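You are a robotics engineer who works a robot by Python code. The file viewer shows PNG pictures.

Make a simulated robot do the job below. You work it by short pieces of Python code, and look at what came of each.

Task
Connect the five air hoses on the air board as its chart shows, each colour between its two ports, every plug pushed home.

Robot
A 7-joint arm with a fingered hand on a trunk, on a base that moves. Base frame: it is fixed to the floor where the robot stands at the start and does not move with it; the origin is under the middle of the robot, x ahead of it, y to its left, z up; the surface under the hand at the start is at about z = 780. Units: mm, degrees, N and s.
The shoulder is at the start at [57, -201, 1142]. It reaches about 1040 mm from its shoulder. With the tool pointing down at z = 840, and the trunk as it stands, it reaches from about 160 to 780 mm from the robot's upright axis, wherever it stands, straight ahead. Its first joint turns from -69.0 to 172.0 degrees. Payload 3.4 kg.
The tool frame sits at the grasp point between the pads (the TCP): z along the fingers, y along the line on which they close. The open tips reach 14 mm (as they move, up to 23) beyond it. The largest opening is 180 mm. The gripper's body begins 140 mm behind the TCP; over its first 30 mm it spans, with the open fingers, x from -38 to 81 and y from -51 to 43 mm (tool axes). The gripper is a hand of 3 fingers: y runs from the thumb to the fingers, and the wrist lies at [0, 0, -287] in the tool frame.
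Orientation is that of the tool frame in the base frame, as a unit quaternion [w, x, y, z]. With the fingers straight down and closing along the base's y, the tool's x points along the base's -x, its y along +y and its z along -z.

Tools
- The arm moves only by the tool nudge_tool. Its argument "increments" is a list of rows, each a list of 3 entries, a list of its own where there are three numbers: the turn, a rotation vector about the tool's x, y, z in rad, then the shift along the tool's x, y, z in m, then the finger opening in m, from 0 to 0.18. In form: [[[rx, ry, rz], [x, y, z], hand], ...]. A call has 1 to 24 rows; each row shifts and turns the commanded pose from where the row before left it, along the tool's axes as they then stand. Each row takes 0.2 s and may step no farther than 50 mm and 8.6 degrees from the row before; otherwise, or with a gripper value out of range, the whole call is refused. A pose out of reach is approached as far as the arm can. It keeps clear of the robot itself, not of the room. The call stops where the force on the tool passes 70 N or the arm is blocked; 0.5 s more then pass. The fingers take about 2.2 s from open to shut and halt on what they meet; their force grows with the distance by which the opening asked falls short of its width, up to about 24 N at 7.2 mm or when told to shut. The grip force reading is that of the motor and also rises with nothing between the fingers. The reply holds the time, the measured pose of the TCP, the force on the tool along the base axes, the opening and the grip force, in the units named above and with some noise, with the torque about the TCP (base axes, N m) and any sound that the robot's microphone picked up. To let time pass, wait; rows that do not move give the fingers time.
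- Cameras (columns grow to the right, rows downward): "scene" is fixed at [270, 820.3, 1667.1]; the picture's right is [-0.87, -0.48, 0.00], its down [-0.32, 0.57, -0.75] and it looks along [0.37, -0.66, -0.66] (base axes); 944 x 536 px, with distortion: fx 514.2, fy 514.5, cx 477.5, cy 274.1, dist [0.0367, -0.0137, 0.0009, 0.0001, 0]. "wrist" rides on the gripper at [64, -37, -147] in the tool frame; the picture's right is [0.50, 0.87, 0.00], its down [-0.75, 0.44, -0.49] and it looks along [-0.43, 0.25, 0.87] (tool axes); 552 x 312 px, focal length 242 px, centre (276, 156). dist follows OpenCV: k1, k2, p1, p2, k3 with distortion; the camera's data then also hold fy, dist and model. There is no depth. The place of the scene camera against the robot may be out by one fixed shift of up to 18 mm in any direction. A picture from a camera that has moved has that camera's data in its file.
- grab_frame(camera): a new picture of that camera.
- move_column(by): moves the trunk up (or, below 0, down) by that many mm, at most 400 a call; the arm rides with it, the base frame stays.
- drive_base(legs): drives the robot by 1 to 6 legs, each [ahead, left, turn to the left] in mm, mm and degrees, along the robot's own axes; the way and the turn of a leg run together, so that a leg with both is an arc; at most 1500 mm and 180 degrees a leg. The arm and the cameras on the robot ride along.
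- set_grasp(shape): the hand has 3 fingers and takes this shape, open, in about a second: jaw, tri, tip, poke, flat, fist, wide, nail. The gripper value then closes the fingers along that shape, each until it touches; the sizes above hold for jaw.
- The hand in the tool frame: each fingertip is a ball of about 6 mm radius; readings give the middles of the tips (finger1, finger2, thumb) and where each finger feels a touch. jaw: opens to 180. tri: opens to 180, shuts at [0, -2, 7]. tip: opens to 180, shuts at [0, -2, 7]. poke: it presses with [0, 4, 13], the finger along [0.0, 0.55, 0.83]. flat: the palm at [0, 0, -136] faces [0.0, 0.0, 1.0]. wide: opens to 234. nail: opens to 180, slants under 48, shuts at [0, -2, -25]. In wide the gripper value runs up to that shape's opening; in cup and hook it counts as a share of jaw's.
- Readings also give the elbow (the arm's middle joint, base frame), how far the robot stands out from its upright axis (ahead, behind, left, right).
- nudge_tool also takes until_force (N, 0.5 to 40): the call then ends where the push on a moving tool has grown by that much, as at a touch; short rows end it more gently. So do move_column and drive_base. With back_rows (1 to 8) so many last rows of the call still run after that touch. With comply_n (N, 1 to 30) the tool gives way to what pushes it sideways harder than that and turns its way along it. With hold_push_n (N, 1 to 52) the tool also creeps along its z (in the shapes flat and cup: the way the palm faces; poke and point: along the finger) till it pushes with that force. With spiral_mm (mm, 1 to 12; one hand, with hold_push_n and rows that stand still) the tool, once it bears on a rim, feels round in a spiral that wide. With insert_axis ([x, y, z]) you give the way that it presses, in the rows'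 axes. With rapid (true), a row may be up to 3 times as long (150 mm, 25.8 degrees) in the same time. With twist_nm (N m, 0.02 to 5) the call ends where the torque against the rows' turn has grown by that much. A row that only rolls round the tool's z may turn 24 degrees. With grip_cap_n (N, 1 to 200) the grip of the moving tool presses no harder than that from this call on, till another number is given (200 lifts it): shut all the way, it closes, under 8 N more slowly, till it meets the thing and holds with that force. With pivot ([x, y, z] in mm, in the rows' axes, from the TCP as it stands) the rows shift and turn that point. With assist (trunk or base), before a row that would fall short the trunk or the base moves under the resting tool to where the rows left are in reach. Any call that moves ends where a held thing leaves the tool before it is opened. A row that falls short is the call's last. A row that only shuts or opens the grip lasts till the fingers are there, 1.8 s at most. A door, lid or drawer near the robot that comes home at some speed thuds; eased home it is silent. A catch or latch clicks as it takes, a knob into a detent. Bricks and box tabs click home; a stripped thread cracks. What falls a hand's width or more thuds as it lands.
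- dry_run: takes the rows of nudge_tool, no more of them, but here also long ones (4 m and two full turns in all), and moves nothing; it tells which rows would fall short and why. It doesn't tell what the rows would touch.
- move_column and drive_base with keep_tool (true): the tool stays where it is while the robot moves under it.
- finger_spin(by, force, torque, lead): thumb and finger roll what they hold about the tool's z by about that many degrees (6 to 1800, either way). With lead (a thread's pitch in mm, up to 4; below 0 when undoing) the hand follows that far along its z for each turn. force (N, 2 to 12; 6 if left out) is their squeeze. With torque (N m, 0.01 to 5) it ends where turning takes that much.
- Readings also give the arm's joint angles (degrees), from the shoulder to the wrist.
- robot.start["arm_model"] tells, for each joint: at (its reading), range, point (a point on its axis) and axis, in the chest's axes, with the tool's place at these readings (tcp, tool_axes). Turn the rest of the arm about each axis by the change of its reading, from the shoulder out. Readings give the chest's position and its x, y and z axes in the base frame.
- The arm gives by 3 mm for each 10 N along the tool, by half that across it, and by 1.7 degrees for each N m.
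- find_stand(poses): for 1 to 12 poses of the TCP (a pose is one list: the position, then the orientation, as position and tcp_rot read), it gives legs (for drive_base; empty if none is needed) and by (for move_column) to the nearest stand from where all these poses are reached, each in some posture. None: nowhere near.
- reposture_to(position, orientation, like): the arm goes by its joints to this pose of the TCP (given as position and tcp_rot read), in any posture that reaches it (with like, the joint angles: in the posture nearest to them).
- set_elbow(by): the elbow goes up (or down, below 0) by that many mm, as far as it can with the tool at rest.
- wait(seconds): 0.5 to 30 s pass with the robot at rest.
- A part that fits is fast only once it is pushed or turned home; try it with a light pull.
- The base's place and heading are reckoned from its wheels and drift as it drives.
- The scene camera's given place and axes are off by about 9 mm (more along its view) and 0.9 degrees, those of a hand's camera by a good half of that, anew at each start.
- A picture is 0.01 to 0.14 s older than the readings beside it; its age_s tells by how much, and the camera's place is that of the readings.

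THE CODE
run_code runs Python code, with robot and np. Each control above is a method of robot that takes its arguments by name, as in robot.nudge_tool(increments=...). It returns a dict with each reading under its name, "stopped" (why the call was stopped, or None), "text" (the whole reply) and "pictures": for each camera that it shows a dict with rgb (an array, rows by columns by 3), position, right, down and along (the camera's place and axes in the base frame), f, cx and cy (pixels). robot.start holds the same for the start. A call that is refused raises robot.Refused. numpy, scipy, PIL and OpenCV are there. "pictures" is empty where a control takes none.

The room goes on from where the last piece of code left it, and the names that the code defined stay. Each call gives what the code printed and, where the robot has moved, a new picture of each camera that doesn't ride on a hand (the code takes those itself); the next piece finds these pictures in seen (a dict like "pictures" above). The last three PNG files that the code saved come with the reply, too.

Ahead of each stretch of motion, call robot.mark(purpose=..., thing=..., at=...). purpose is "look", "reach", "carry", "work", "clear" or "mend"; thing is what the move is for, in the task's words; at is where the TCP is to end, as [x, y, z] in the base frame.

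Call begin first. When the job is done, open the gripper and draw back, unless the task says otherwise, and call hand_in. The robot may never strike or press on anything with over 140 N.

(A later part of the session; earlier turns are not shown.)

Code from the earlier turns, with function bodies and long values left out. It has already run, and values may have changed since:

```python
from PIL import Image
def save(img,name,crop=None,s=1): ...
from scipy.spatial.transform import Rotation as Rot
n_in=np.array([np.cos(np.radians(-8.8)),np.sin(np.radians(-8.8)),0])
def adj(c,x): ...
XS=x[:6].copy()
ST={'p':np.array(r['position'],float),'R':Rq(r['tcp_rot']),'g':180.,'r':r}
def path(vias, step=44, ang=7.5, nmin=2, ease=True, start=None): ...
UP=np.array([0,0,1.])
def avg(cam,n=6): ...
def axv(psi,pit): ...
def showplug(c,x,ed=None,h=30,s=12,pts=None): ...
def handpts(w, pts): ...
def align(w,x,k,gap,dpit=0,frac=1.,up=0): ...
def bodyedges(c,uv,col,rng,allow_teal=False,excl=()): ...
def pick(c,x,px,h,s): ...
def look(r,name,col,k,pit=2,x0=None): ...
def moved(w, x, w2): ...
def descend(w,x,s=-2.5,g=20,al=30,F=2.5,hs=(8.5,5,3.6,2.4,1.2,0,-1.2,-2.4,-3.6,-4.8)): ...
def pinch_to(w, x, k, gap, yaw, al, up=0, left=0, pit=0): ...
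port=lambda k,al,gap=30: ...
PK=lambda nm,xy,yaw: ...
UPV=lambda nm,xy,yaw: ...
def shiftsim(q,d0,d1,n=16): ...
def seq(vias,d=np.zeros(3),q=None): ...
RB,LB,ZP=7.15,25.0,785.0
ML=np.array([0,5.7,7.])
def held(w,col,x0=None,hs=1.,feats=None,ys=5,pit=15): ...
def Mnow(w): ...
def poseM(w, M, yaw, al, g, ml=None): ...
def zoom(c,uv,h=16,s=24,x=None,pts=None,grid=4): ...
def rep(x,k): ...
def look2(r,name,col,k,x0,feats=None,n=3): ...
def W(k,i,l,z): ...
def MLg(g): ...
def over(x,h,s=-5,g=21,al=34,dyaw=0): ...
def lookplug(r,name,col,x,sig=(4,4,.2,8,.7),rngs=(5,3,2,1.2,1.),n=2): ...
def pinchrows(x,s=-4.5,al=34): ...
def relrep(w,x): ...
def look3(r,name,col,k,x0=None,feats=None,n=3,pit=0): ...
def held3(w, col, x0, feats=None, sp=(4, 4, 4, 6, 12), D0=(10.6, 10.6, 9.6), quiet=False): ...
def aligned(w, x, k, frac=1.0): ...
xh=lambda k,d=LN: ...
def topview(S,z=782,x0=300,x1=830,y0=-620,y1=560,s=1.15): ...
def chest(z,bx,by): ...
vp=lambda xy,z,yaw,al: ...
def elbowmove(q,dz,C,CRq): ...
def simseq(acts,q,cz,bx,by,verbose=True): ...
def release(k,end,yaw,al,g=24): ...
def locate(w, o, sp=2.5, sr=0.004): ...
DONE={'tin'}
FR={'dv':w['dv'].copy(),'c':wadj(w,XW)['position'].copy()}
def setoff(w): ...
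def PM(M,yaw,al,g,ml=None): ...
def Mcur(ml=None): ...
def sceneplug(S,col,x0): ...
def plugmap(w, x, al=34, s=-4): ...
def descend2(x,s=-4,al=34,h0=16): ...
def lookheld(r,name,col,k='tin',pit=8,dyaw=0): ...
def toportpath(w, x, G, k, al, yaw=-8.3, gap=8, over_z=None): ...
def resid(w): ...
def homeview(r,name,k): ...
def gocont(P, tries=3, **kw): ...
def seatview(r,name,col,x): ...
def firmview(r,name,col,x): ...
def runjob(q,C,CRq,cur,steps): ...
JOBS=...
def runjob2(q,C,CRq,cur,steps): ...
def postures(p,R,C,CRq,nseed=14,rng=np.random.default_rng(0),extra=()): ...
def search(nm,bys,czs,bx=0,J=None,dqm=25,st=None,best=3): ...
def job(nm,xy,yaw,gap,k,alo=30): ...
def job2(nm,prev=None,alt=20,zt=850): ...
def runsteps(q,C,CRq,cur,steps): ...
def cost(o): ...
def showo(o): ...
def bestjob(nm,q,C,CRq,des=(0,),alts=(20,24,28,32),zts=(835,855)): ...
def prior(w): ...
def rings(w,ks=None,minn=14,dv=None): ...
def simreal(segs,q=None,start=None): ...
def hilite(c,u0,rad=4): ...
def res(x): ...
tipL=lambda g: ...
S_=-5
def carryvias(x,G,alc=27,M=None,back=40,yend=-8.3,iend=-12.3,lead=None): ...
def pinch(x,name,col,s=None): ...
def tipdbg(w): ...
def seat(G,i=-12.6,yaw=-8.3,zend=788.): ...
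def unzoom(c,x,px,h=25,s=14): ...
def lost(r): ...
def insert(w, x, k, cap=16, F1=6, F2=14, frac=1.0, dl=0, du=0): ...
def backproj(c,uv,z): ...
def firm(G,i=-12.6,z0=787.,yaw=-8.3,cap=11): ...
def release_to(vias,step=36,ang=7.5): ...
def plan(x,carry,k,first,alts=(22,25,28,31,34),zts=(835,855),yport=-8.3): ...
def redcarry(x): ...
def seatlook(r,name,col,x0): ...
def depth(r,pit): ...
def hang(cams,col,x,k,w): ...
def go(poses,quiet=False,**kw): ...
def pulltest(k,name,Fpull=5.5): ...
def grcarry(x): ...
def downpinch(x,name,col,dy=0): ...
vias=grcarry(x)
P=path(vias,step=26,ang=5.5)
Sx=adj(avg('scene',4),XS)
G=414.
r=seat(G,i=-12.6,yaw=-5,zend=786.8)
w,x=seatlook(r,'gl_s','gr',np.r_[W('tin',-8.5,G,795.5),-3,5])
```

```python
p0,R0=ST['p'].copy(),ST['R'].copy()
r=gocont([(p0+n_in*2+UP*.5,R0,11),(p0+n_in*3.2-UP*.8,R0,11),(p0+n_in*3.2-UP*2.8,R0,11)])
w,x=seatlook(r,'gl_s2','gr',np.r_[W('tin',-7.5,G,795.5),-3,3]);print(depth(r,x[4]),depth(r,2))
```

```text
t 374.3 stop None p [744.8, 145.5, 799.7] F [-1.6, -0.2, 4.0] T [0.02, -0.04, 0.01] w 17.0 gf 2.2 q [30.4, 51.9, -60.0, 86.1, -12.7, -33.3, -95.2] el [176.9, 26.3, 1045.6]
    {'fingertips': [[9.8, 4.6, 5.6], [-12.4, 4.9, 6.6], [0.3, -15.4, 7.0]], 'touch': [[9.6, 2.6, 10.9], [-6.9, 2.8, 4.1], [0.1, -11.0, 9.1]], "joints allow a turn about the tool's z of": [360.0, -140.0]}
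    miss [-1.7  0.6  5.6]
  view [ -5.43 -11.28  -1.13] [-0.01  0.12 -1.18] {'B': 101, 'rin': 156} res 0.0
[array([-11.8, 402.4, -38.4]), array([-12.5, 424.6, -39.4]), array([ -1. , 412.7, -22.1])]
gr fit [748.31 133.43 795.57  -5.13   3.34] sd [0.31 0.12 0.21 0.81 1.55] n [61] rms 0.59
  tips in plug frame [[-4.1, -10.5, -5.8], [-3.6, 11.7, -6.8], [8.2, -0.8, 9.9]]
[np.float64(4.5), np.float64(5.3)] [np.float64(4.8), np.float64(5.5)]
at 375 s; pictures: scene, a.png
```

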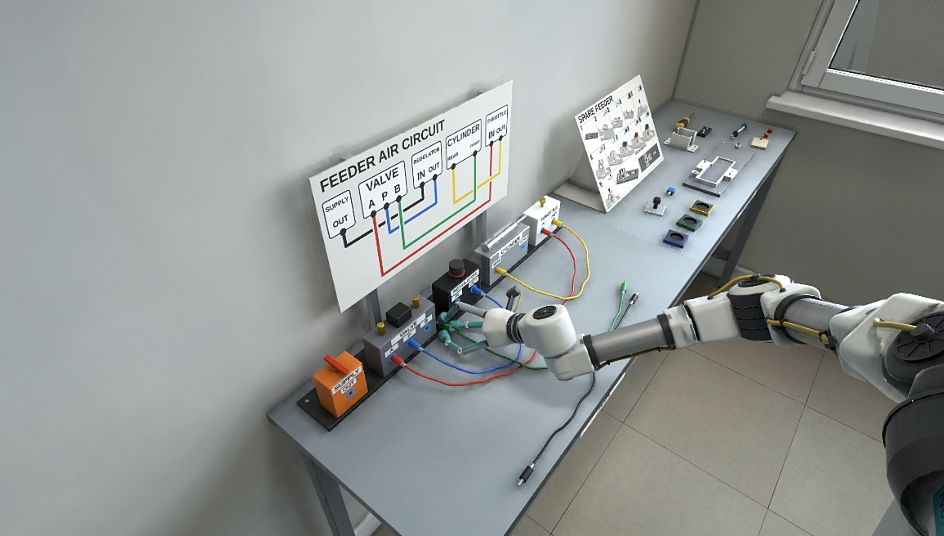

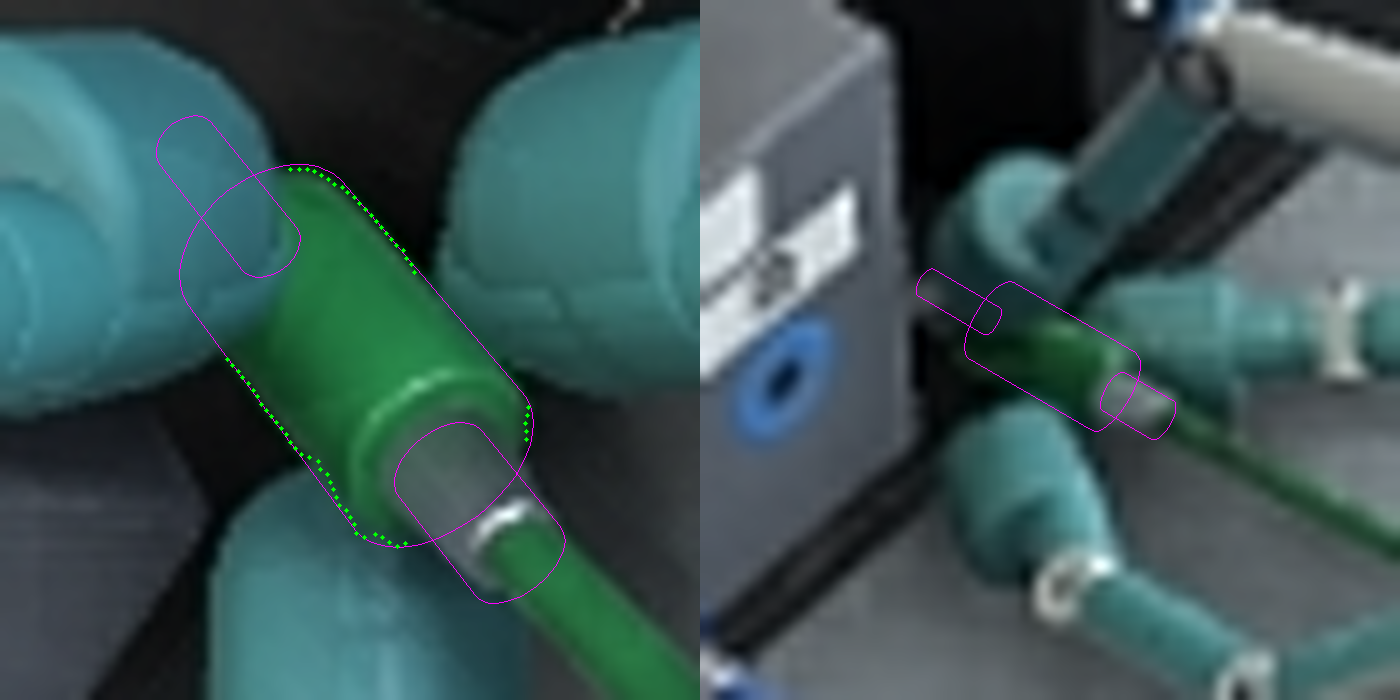

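```python
def firmrel(cap=10):
    p0,R0=ST['p'].copy(),ST['R'].copy();M=p0+R0@ML
    def ps(up,back,da,g):
        R=Rot.from_rotvec(R0[:,0]*np.radians(da)).as_matrix()@R0;return (M+UP*up-n_in*back-R@ML,R,g)
    sg=1 if (ps(0,0,1,0)[1][2,2]>R0[2,2]) else -1
    return gocont([ps(.4,.3,0,6),ps(1.6,.5,0,0),ps(4.5,.6,sg*1.5,0),ps(8.5,1,sg*4,0)],grip_cap_n=cap)
r=firmrel(10)
w,x=firmview(r,'gl_f','gr',x)
Sx=adj(avg('scene',4),XS);Image.fromarray(showplug(Sx,x,None,25,14)).save('b.png')
zz=w['R'][:,2];print('hand yaw',np.degrees(np.arctan2(zz[1],zz[0])+FR['dv'][5]),'al',np.degrees(np.arcsin(-zz[2])))
```

```text
t 376.0 stop None p [744.2, 145.8, 805.2] F [-0.8, 0.4, 0.0] T [-0.02, 0.03, -0.04] w 16.7 gf 9.9 q [26.5, 50.8, -55.5, 85.1, -21.4, -31.3, -90.3] el [169.4, 28.3, 1034.5]
    {'fingertips': [[8.5, 2.9, 6.0], [-11.1, 4.3, 5.5], [0.1, -12.2, 4.8]], 'touch': [[6.0, 2.3, 5.2], [-6.9, 2.4, 5.9], [-0.3, -9.8, 7.1]], "joints allow a turn about the tool's z of": [360.0, -140.0]}
    miss [-0.8  0.7  2.8]
  view [ -5.65 -10.56  -0.13] [-0.01  0.11 -1.15] {'B': 97, 'rin': 149} res 0.0
gr fit [747.92 133.26 801.21  -5.21  -1.88] sd [0.84 0.35 0.63 1.03 1.9 ] n [43] rms 0.53
  tips in plug frame [[-2.1, -9.3, -4.3], [-3.3, 10.3, -5.4], [3.2, -0.8, 9.8]]
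   [ -8.99 412.82 -26.78]
hand yaw -4.992592292325684 al 26.905488414192977
at 376 s; pictures: scene, a.png, b.png
```

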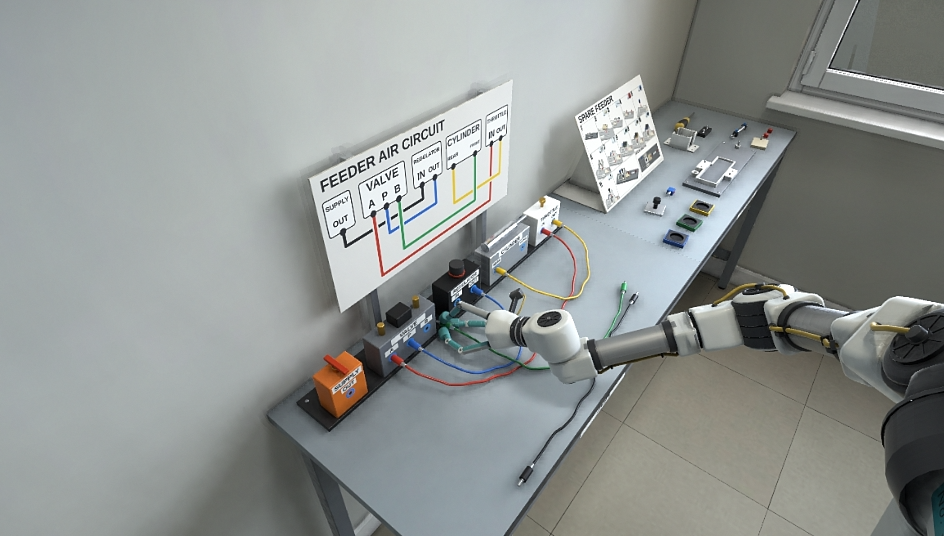

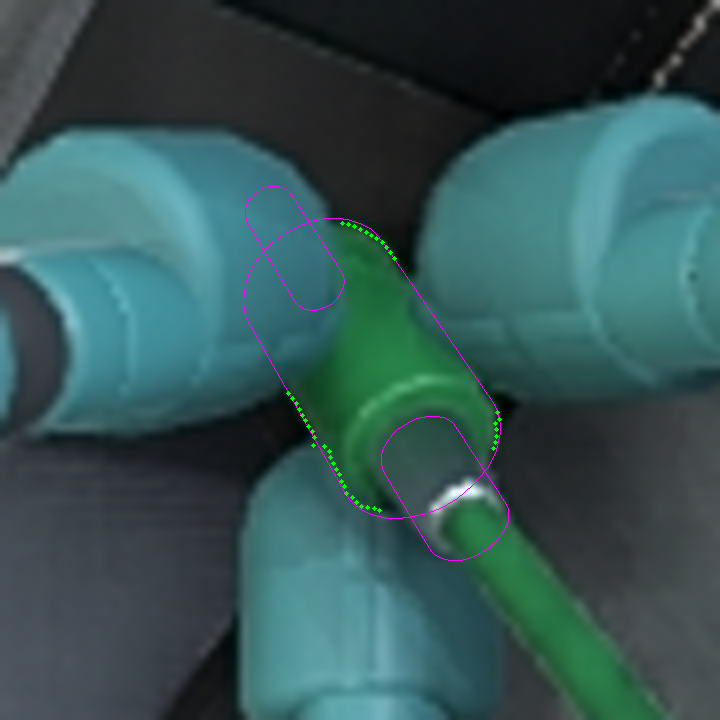

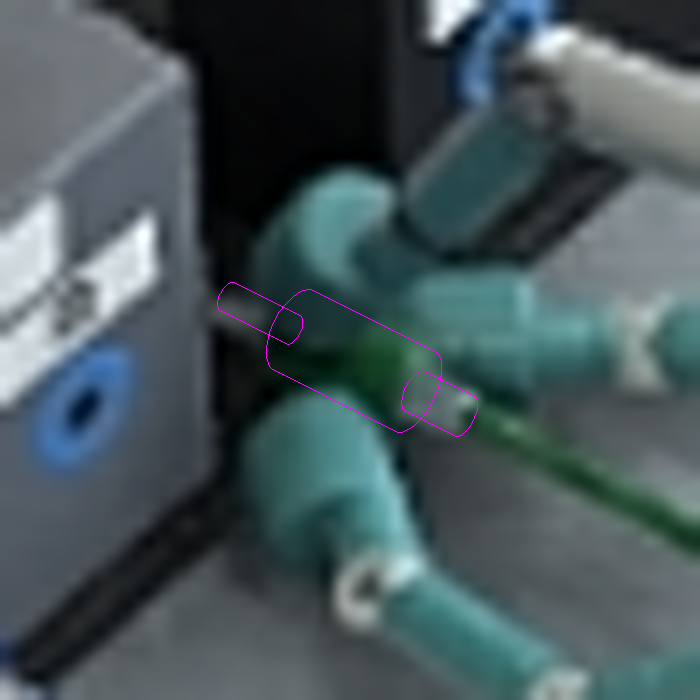

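```python
k='B'
P=path(toportpath(w,x,413,k,24,-8.5),step=18,ang=4.5);showo(simreal([('port',P)]))
robot.mark(purpose='carry',thing='the green plug to port B',at=list(map(float,P[-1][0])))
r=gocont(P)
w,x=look3(r,'gl_t','gr',k,x0=np.r_[W(k,-34,0,828),-8,0],n=4)
```

```text
port     24   47  -55   93  -25  -44  -90 |  164   43 1012 sv 0.24 e 0 z 1013..1034 dq 5
t 377.9 stop None p [727.5, 199.5, 832.6] F [0.4, 0.3, -0.1] T [-0.04, 0.0, -0.03] w 16.7 gf 10.1 q [24.3, 47.3, -54.9, 93.2, -25.9, -44.2, -90.0] el [167.6, 49.6, 1012.4]
    {'fingertips': [[8.7, 4.9, 6.2], [-9.4, 5.5, 5.2], [-0.5, -11.7, 4.6]], 'touch': [[4.7, 2.4, 4.3], [-7.3, 3.2, 5.6], [-0.1, -7.7, 7.2]], "joints allow a turn about the tool's z of": [360.0, -130.0]}
    miss [ 1.1 -1.7  3.7]
  view [-4.13 -9.9  -0.25] [ 0.04  0.1  -1.19] {'sup': 51, 'B': 44} res 0.0
gr fit [730.88 187.52 828.55  -6.71   0.6 ] sd [0.73 0.24 0.51 0.9  1.67] n [43] rms 0.72
  tips in plug frame [[-2.8, -9.3, -5.5], [-3.5, 8.8, -5.7], [2.8, -0.1, 10.2]]
  tip (in,left,up) [-7.38 -0.89  0.82] yaw 1.6 pitch 0.6
at 378 s; pictures: scene, a.png, b.png
```

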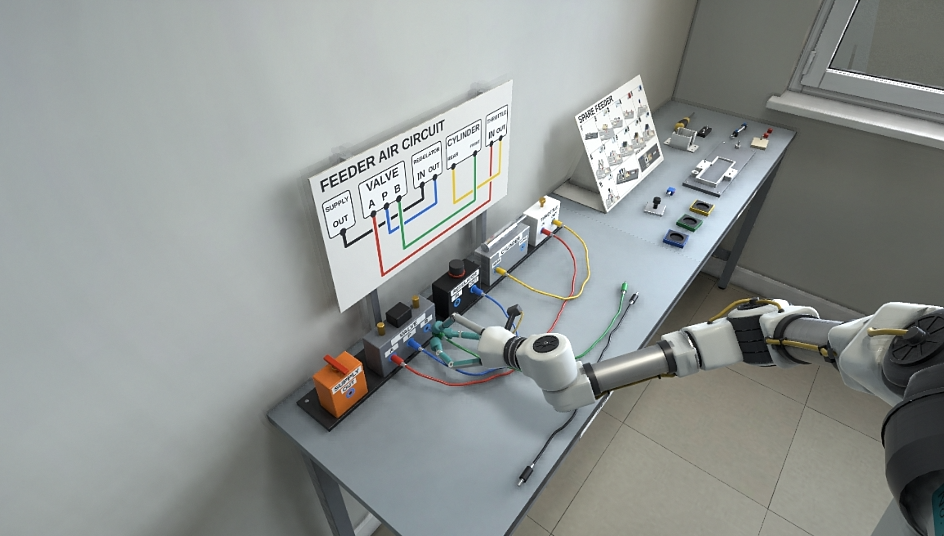

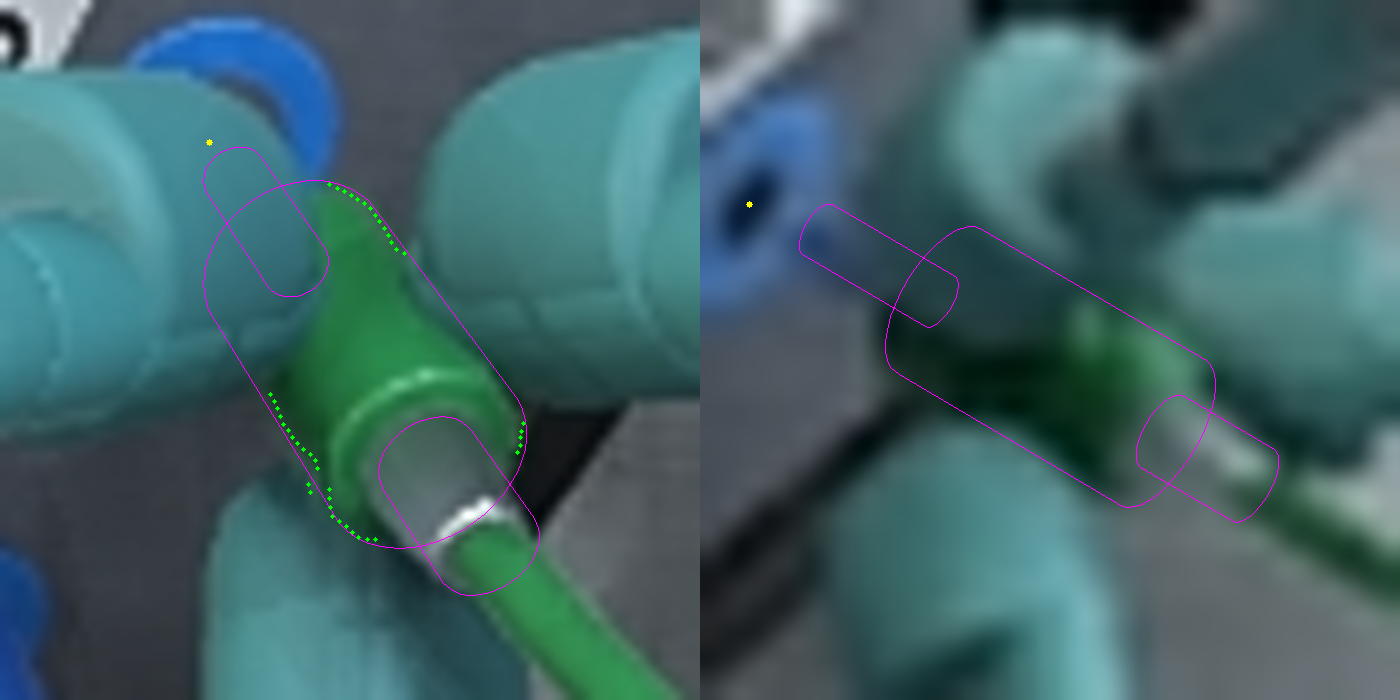

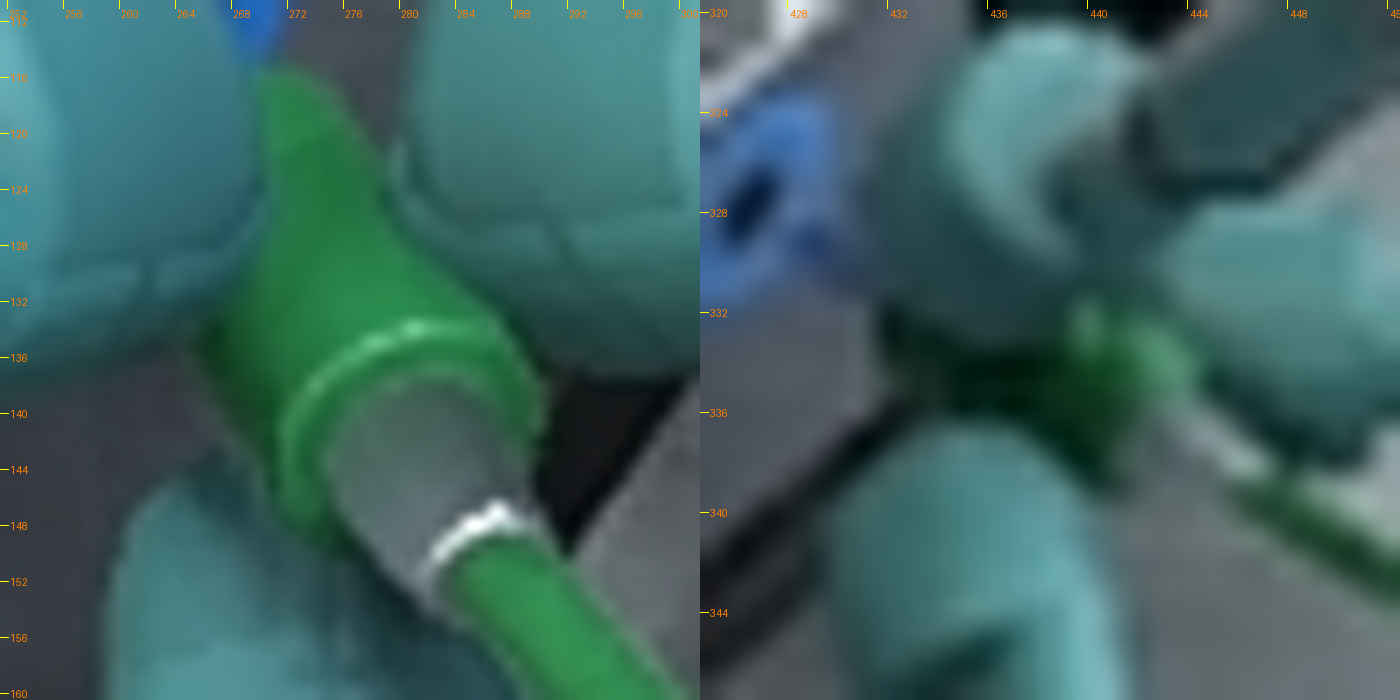

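```python
def insert(w,x,k,cap=14.5,F1=8,F2=13,frac=1.,dl=0,du=0):
    # the squeeze is raised only once the nipple is inside the port
    f,t0=aligned(w,x,k,frac)
    robot.mark(purpose='work',thing='push the plug home in port '+k,at=list(map(float,f(14)[0])))
    P=[f(min(t0[0]+2.5,-4.5),t0[1]/3+dl,t0[2]/3+du,.7)]+[f(d,dl,du) for d in(-3,-1,1,3,5.5,8,10)]
    r=go(P,until_force=F1)
    if lost(r) or r['stopped'] and 'held thing' not in r['stopped'] or r['fingertips'][2][1]>-8.3: print('CHECK');return r
    r=go([f(d,dl,du+max(0,d-14)*.06) for d in (12,14.5,17,19,21,23,24.5,26)],until_force=F2,grip_cap_n=cap)
    return r
r=insert(w,x,k,frac=.8)
w=homeview(r,'gl_i',k)
```

```text
t 379.9 stop None p [741.0, 201.1, 830.0] F [-6.5, -0.1, 0.6] T [0.03, -0.05, -0.02] w 17.3 gf 9.7 q [26.6, 45.2, -55.5, 90.9, -23.7, -45.5, -91.5] el [179.8, 56.7, 1007.6]
    {'fingertips': [[9.0, 5.3, 6.7], [-10.0, 6.2, 7.2], [-0.5, -11.7, 4.6]], 'touch': [[5.7, 3.1, 4.6], [-7.4, 4.1, 6.8], [0.9, -7.7, 6.3]], "joints allow a turn about the tool's z of": [360.0, -130.0]}
    miss [-2.8  0.8  1.7]
t 382.1 stop stopped in row 8: the force on the tool changed by as much as was asked; the commanded pose now lies on the row's line, as far along as the tool got p [750.6, 198.6, 833.1] F [-7.1, -1.1, 3.8] T [-0.01, 0.0, -0.02] w 17.0 gf 14.4 q [27.7, 44.6, -55.6, 89.5, -23.0, -44.7, -92.1] el [185.2, 60.6, 1009.8]
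    {'fingertips': [[9.0, 5.3, 6.7], [-10.6, 7.0, 6.2], [0.2, -10.2, 3.7]], 'touch': [[6.7, 4.3, 4.9], [-7.2, 4.9, 5.0], [0.3, -6.3, 5.4]], "joints allow a turn about the tool's z of": [360.0, -130.0], 'heard': 'snap', 'stopped in row 8': "the force on the tool changed by as much as was asked; the commanded pose now lies on the row's line, as far along as the tool got"}
    miss [-9.   0.6  4. ]
  view [-4.11 -9.48 -0.9 ] [ 0.1   0.1  -1.23] {'sup': 52, 'B': 14} res 0.1
  fingers at [-10.06  -0.16   2.6 ]
at 382 s; pictures: scene, a.png
```

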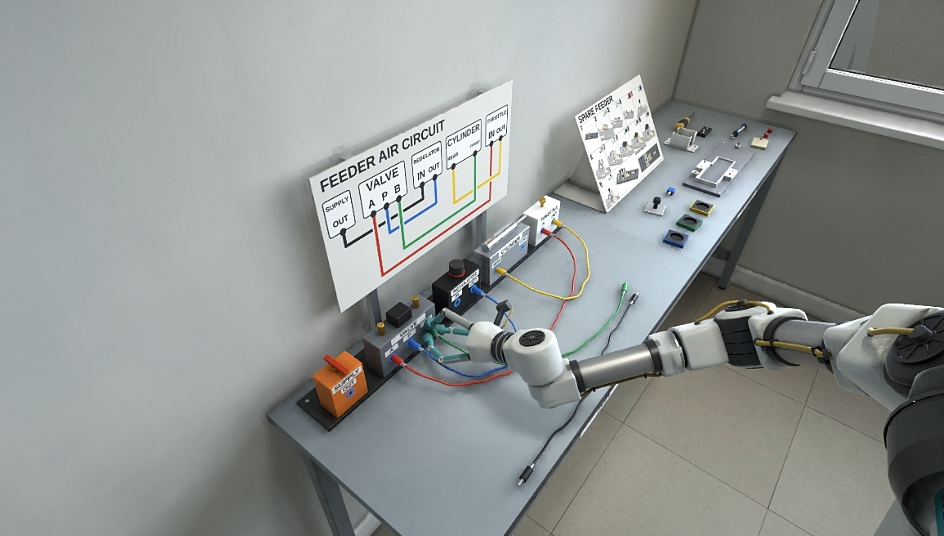

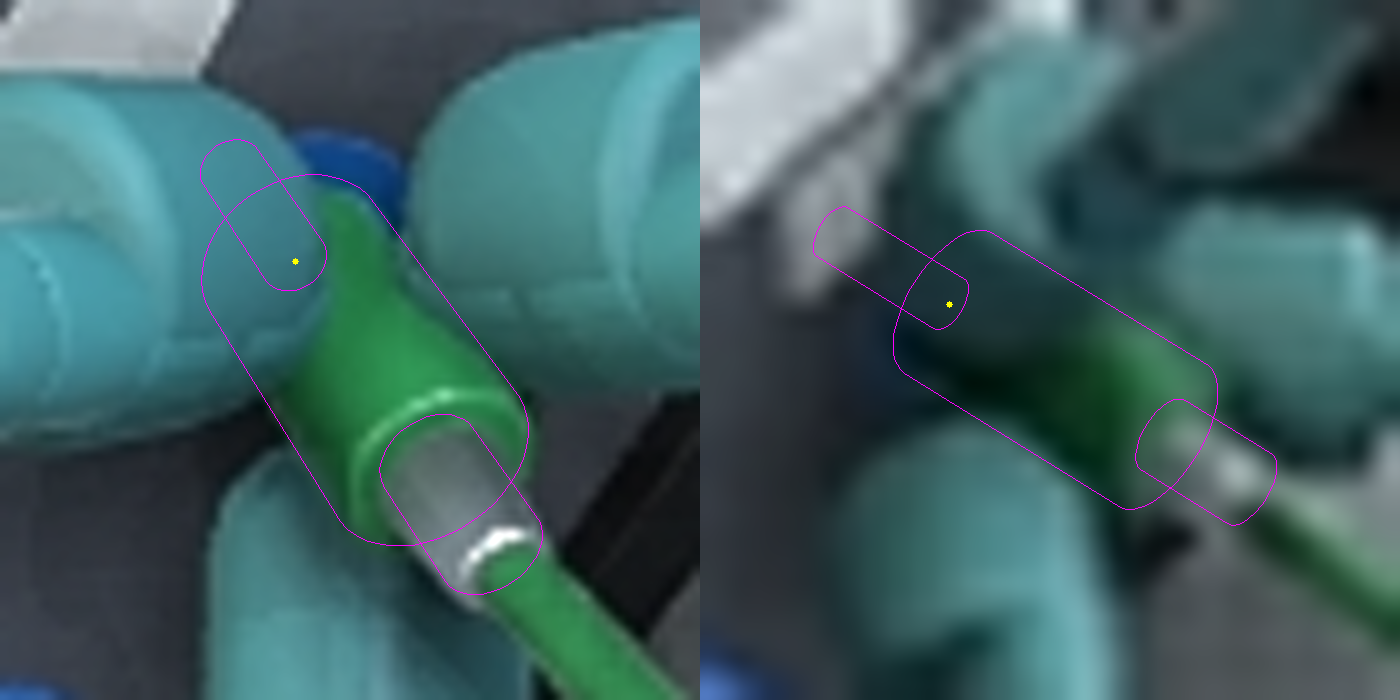

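```python
def pulltest(k,name,Fpull=5.5):
    p0,R0=ST['p'].copy(),ST['R'].copy();r0=ST['r'];Fp=max(0,-np.array(r0['contact_force'])@n_in)
    d1=(Fp*(.25 if r0['stopped'] else .58)+(Fpull+.7)*.62)
    robot.mark(purpose='work',thing='light pull on the plug in port '+k,at=list(map(float,p0-n_in*d1)))
    ds=list(np.arange(2.8,d1-4,2.8))+[d1-e for e in (3.2,1.9,.8,0)]
    r=go([(p0-n_in*d,R0,0) for d in ds],until_force=float(Fp+Fpull+2))
    print('  pull',round(np.array(r['contact_force'])@n_in,1));return r,homeview(r,name,k)
r,w=pulltest('B','gl_pull')
Sx=adj(avg('scene',4),XS)
Image.fromarray(topview(Sx)).save('b.png')
```

```text
t 383.2 stop None p [748.5, 198.0, 831.7] F [3.4, -2.3, 2.5] T [0.01, -0.06, -0.02] w 16.8 gf 14.5 q [27.2, 44.7, -55.4, 89.8, -23.7, -44.9, -91.6] el [181.7, 61.9, 1013.1]
    {'fingertips': [[9.2, 2.9, 6.3], [-10.4, 5.4, 6.2], [0.2, -10.0, 5.6]], 'touch': [[6.2, 2.4, 6.1], [-7.6, 3.7, 6.3], [0.1, -7.6, 6.3]], "joints allow a turn about the tool's z of": [360.0, -130.0]}
    miss [ 3.5 -1.5 -1.2]
  pull 3.7
  view [-4.32 -9.28 -0.99] [ 0.09  0.11 -1.21] {'sup': 53, 'B': 15} res 0.0
  fingers at [-11.4   -0.11   1.48]
at 383 s; pictures: scene, a.png, b.png
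```

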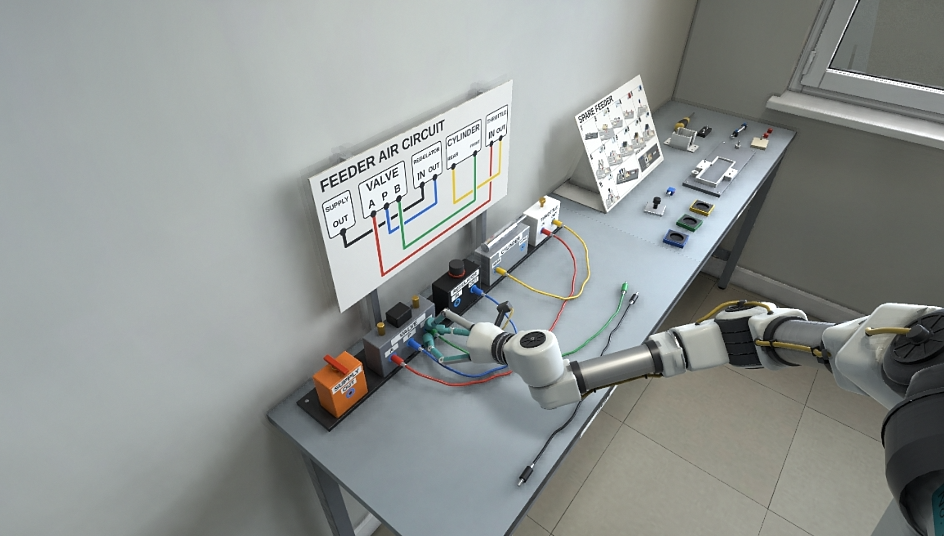

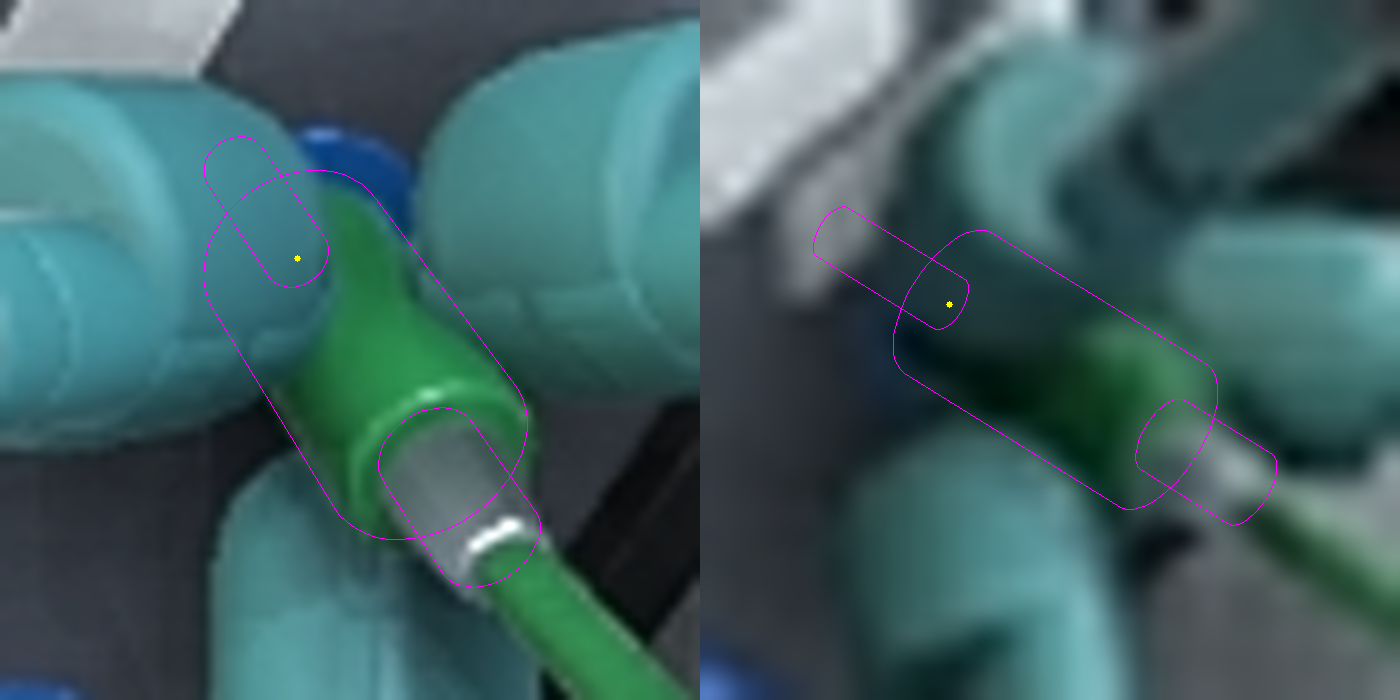

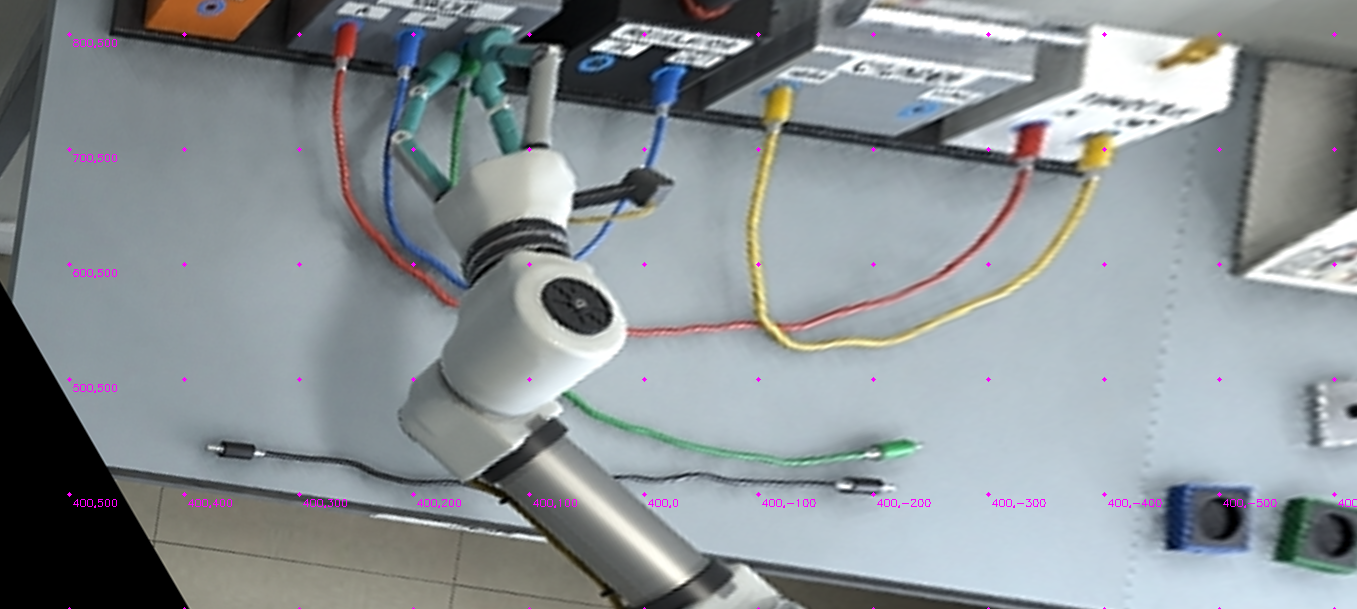

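```python
p0,R0=ST['p'].copy(),ST['R'].copy()
r=go([(p0-n_in*d,R0,0) for d in (1,1.8,2.4)],until_force=4.5);print('pull',np.array(r['contact_force'])@n_in)
w=homeview(r,'gl_pull2','B')
Sx=adj(avg('scene',5),XS)
xg=sceneplug(Sx,'gr',[439,-217,-79]);xkR=sceneplug(Sx,'bk',[407,-186,-94]);xkL=sceneplug(Sx,'bk',[437,359,86])
JOBS.update(grR=([xg[0],xg[1]],-79,'G1','front'))
q0=np.array(r['joint angles'],float)
for by in (507,400,320):
    C,CRq=chest(1266,0,by);q=q0;print('== by',by)
    for nm in ('grR','bkR'):
        L=bestjob(nm,q,C,CRq,des=(0,50),alts=(24,),zts=(850,));print(nm,[(round(a[0]),)+a[1:4] for a in L[:5]]);showo(L[0][4]);q=L[0][4][-1]['q']
```

```text
t 384.7 stop stopped in row 3: the force on the tool changed by as much as was asked; the commanded pose now lies on the row's line, as far along as the tool got p [748.2, 197.8, 831.9] F [2.4, -1.1, 2.7] T [0.01, -0.05, 0.02] w 16.2 gf 14.5 q [27.1, 44.7, -55.3, 89.9, -24.0, -44.9, -91.4] el [182.3, 59.6, 1008.8]
    {'fingertips': [[9.2, 2.9, 6.3], [-10.4, 5.4, 6.2], [0.2, -10.0, 5.6]], 'touch': [[5.9, 3.0, 6.2], [-6.6, 4.1, 5.7], [0.3, -7.6, 6.2]], "joints allow a turn about the tool's z of": [360.0, -130.0], 'stopped in row 3': "the force on the tool changed by as much as was asked; the commanded pose now lies on the row's line, as far along as the tool got"}
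    miss [ 5.6 -2.  -1. ]
pull 2.5339196298211366
  view [-3.51 -8.84 -0.53] [ 0.04  0.1  -1.19] {'sup': 53, 'B': 14} res 0.1
  fingers at [-11.54  -0.34   2.02]
gr fit [ 437.22 -197.93  785.    -79.06   -0.01] sd [1.41 2.92 0.1  3.95 0.5 ] n [14] rms 0.77
bk fit [ 406.74 -185.98  785.    -93.99    0.  ] sd [3.13 5.99 0.1  3.99 0.5 ] n [1] rms 0.02
bk fit [438.02 356.97 785.    84.99   0.  ] sd [0.54 2.1  0.1  3.08 0.5 ] n [27] rms 0.11
== by 507
grR [(33, 0, 24, 850), (895, 50, 24, 850)]
   grR^      0   64  -30   98    3  -86  -65 |   49  -30 1085 sv 0.34 e 0 z 1017..1085 dq 5
   grR       1   61  -32   94    0  -83  -64 |   51  -21 1069 sv 0.38 e 0 z 1069..1077 dq 2
   G1       32   45   -7   20  -68   32  -82 |  196   38 1055 sv 0.10 e 0 z 1023..1152 dq 20
   front    18   42    2   41  -64   23  -83 |  139   49 1007 sv 0.19 e 0 z 1005..1026 dq 17
   out       6   51   -1   56  -68   19  -63 |   79    6 1034 sv 0.19 e 0 z 1017..1034 dq 10
bkR [(24, 50, 24, 850), (632, 0, 24, 850)]
   bkR^      3   30    1   89  -25  -93  -91 |   72  114  937 sv 0.27 e 0 z 938..1068 dq 10
   bkR       3   29    0   85  -26  -90  -88 |   70  119  934 sv 0.47 e 0 z 934..936 dq 2
   G3       20   40  -39   84   -5  -37 -117 |  152   76  988 sv 0.31 e 0 z 932..989 dq 9
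   rin      12   40  -28   82  -20  -25 -109 |  115   72  977 sv 0.26 e 0 z 977..984 dq 9
   out       9   47  -30   94  -13  -33 -109 |   91   33 1006 sv 0.28 e 0 z 991..1006 dq 7
== by 400
grR [(25, 0, 24, 850), (724, 50, 24, 850)]
   grR^      2   53  -30  106   -5 -100  -68 |   56  -96 1024 sv 0.35 e 0 z 1012..1025 dq 7
   grR       2   51  -32  102   -7  -97  -67 |   56  -88 1015 sv 0.44 e 0 z 1015..1020 dq 2
   G1       21   59  -40   55  -55    7  -54 |  121 -119 1078 sv 0.12 e 0 z 1013..1137 dq 16
   front     9   52  -21   64  -58    0  -63 |   89  -96 1032 sv 0.11 e 0 z 1033..1069 dq 11
   out       9   68  -37   77  -50   -9  -52 |   70 -150 1117 sv 0.10 e 0 z 1077..1118 dq 9
bkR [(20, 0, 24, 850), (35, 50, 24, 850)]
   bkR^     15   56  -46  104    8 -113  -51 |  102 -106 1050 sv 0.16 e 0 z 1050..1149 dq 13
   bkR      14   54  -47  101    6 -110  -50 |  102  -98 1038 sv 0.46 e 0 z 1038..1044 dq 2
   G3       42   44  -78   87  -10  -48  -86 |  225  -44 1051 sv 0.35 e 0 z 1034..1052 dq 8
   rin      36   49  -73   86  -28  -43  -73 |  190  -72 1055 sv 0.30 e 0 z 1053..1057 dq 9
   out      37   55  -74   99  -21  -49  -79 |  174  -97 1078 sv 0.32 e 0 z 1067..1079 dq 6
== by 320
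grR [(25, 0, 24, 850), (27, 50, 24, 850)]
   grR^      4   43  -33  108  -14 -109  -72 |   70 -129  977 sv 0.36 e 0 z 978..1012 dq 8
   grR       4   42  -34  105  -14 -106  -69 |   68 -123  973 sv 0.50 e 0 z 973..975 dq 2
   G1       26   64  -59   74  -20  -13  -78 |  120 -212 1102 sv 0.15 e 0 z 972..1118 dq 17
   front    13   57  -40   78  -41  -17  -70 |   96 -192 1056 sv 0.15 e 0 z 1056..1086 dq 11
   out      12   67  -45   90  -31  -24  -71 |   76 -226 1110 sv 0.17 e 0 z 1084..1111 dq 7
bkR [(97, 0, 24, 850), (330, 50, 24, 850)]
   bkR^      4   24  -18  101  -30 -115  -81 |   79  -29  916 sv 0.23 e 1 z 916..1113 dq 14
   bkR       4   27  -23   98  -25 -114  -74 |   78  -46  924 sv 0.53 e 0 z 920..924 dq 4
   G3       35   32  -66   86  -13  -55  -96 |  226  -62  997 sv 0.39 e 0 z 921..998 dq 8
   rin      30   39  -63   88  -28  -49  -86 |  192  -98 1001 sv 0.33 e 0 z 997..1001 dq 8
   out      29   43  -63  100  -22  -57  -91 |  180 -122 1014 sv 0.36 e 0 z 1008..1015 dq 6
at 385 s; pictures: scene, a.png, c.png
```

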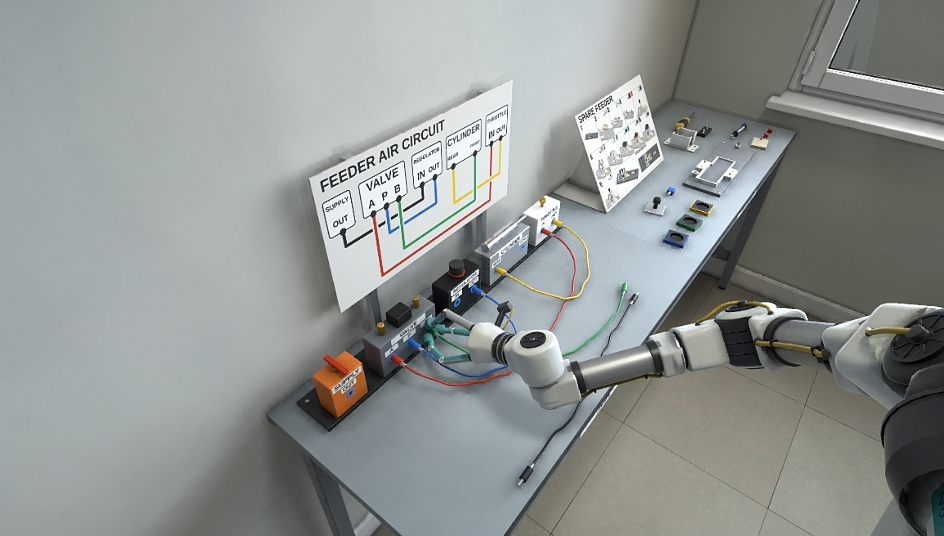

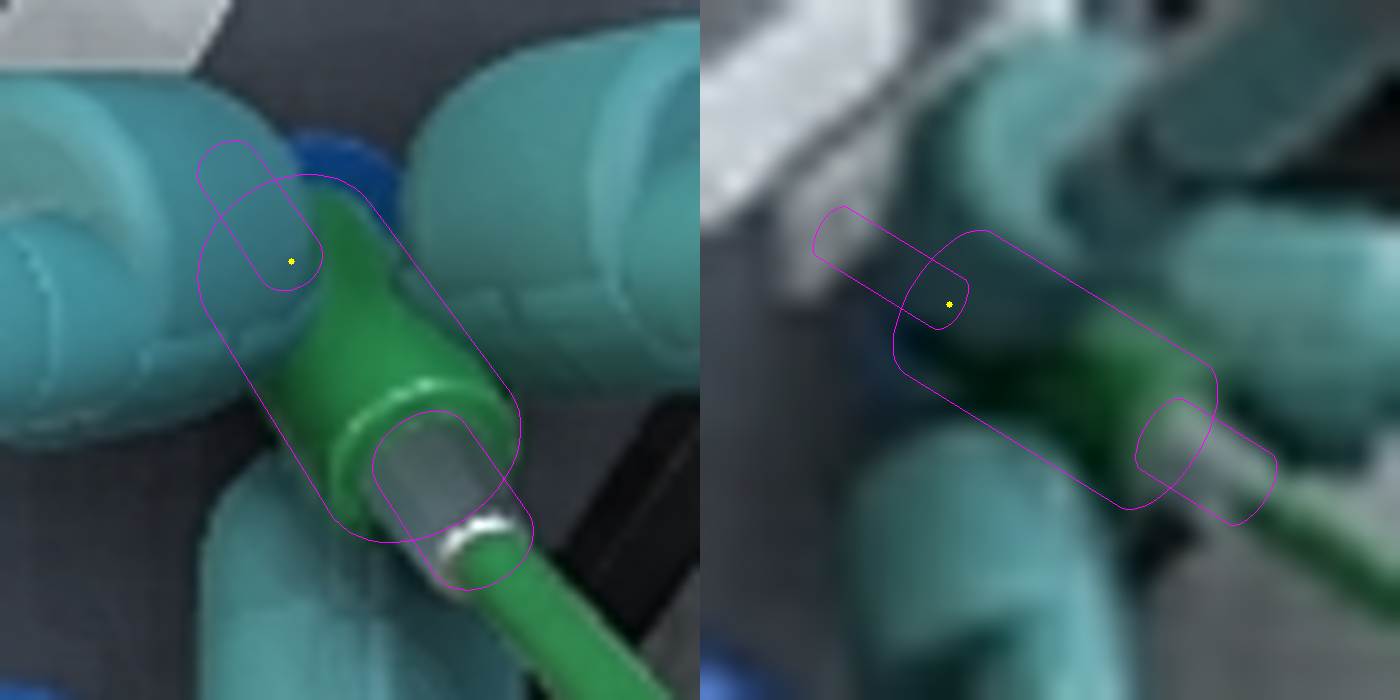

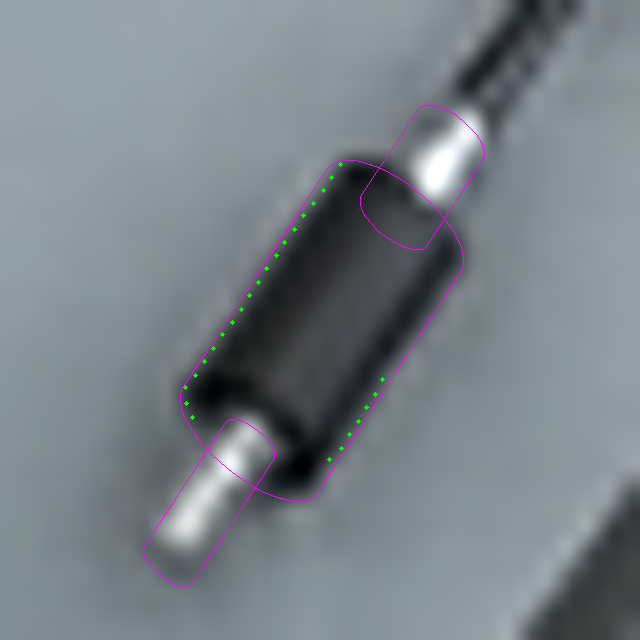

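```python
DONE.add('B')
x=np.r_[407,-186,ZP,-93,0];G=412.5;k='rin'
def bkRcarry(x): return [PM(np.r_[(x[:3]+axv(x[3],0)*S_)[:2],797],x[3],31.5,11),PM([432,-165,810],-80,27,11),PM([520,-70,822],-52,26,11),PM([620,40,827],-26,26,11),PM([685,118,820],-13,27,11),PM(W('tin',-34,G-1,805),-10,29,11),PM(W('tin',-12,G,801),-10,31,11)]
def plan2(x,carry,k,mids,yport=-8.3,elb=0):
    L=[]
    for key,vias in mids.items():
        P=release_to(vias+[over(x,22,S_)])
        P2=path([over(x,-1,S_)],start=P[-1]);P3=path(carry,start=P2[-1],step=26,ang=5.5)
        P4=path([PM(W(k,-40,0,826),yport,25,0),PM(W(k,-12,0,826),yport,25,0),PM(W(k,-30,0,856),yport,25,0)],start=P3[-1],step=30)
        o=simreal([('go',P),('pick',P2),('carry',P3),('port',P4)]);L.append((cost(o),key,o,P))
    L.sort(key=lambda a:a[0]);print([(round(a[0]),a[1]) for a in L]);showo(L[0][2]);return L[0][3]
mids={al:[PM([650,110,866],-30,al,22),PM([500,-75,852],-68,(al+34)/2,21),PM([420,-165,826],-88,33,21)] for al in (22,28,34)}
P=plan2(x,bkRcarry(x),k,mids);print(len(P))
```

```text
[(15, 22), (16, 28), (16, 34)]
   go        1   54  -22   98    0 -101  -65 |   67    0 1031 sv 0.31 e 0 z 1008..1039 dq 8
   pick      1   53  -24   95   -1  -98  -64 |   68    6 1022 sv 0.40 e 0 z 1023..1027 dq 2
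   carry    27   48  -54   89  -10  -41  -99 |  175   36 1026 sv 0.31 e 0 z 1023..1063 dq 4
   port     20   57  -48   95  -18  -35  -91 |  132   -6 1059 sv 0.26 e 0 z 1029..1059 dq 6
18
at 385 s; pictures: none, as the robot has not moved
```

```python
robot.mark(purpose='clear',thing='let go of the green plug in port B',at=list(map(float,P[-1][0])))
r=go(P)
w,x=lookplug(r,'kr_h','bk',x,sig=(6,6,.2,8,.7),rngs=(8,5,3,2,1.2,1))
Image.fromarray(plugmap(w,x,s=S_)).save('b.png');save(w['rgb'],'c.png',None,2)
```

```text
t 389.5 stop None p [414.2, -172.9, 814.7] F [-0.1, -0.2, -0.7] T [0.01, 0.0, -0.01] w 20.9 gf 0.0 q [1.3, 55.2, -23.5, 98.6, -0.1, -100.9, -65.2] el [69.3, 0.6, 1034.4]
    {'fingertips': [[14.2, 8.2, 6.9], [-14.8, 8.8, 7.1], [-0.2, -17.3, 6.9]], "joints allow a turn about the tool's z of": [300.0, -130.0]}
    miss [-2.5 -0.1 -2.2]
  no ports in view
bk fit [ 407.46 -183.62  784.96  -95.06    0.2 ] sd [0.12 0.29 0.21 0.68 0.72] n [51] rms 0.51
  tips rel [-3.84 -3.19 16.63]
at 390 s; pictures: scene, a.png, b.png, c.png
```

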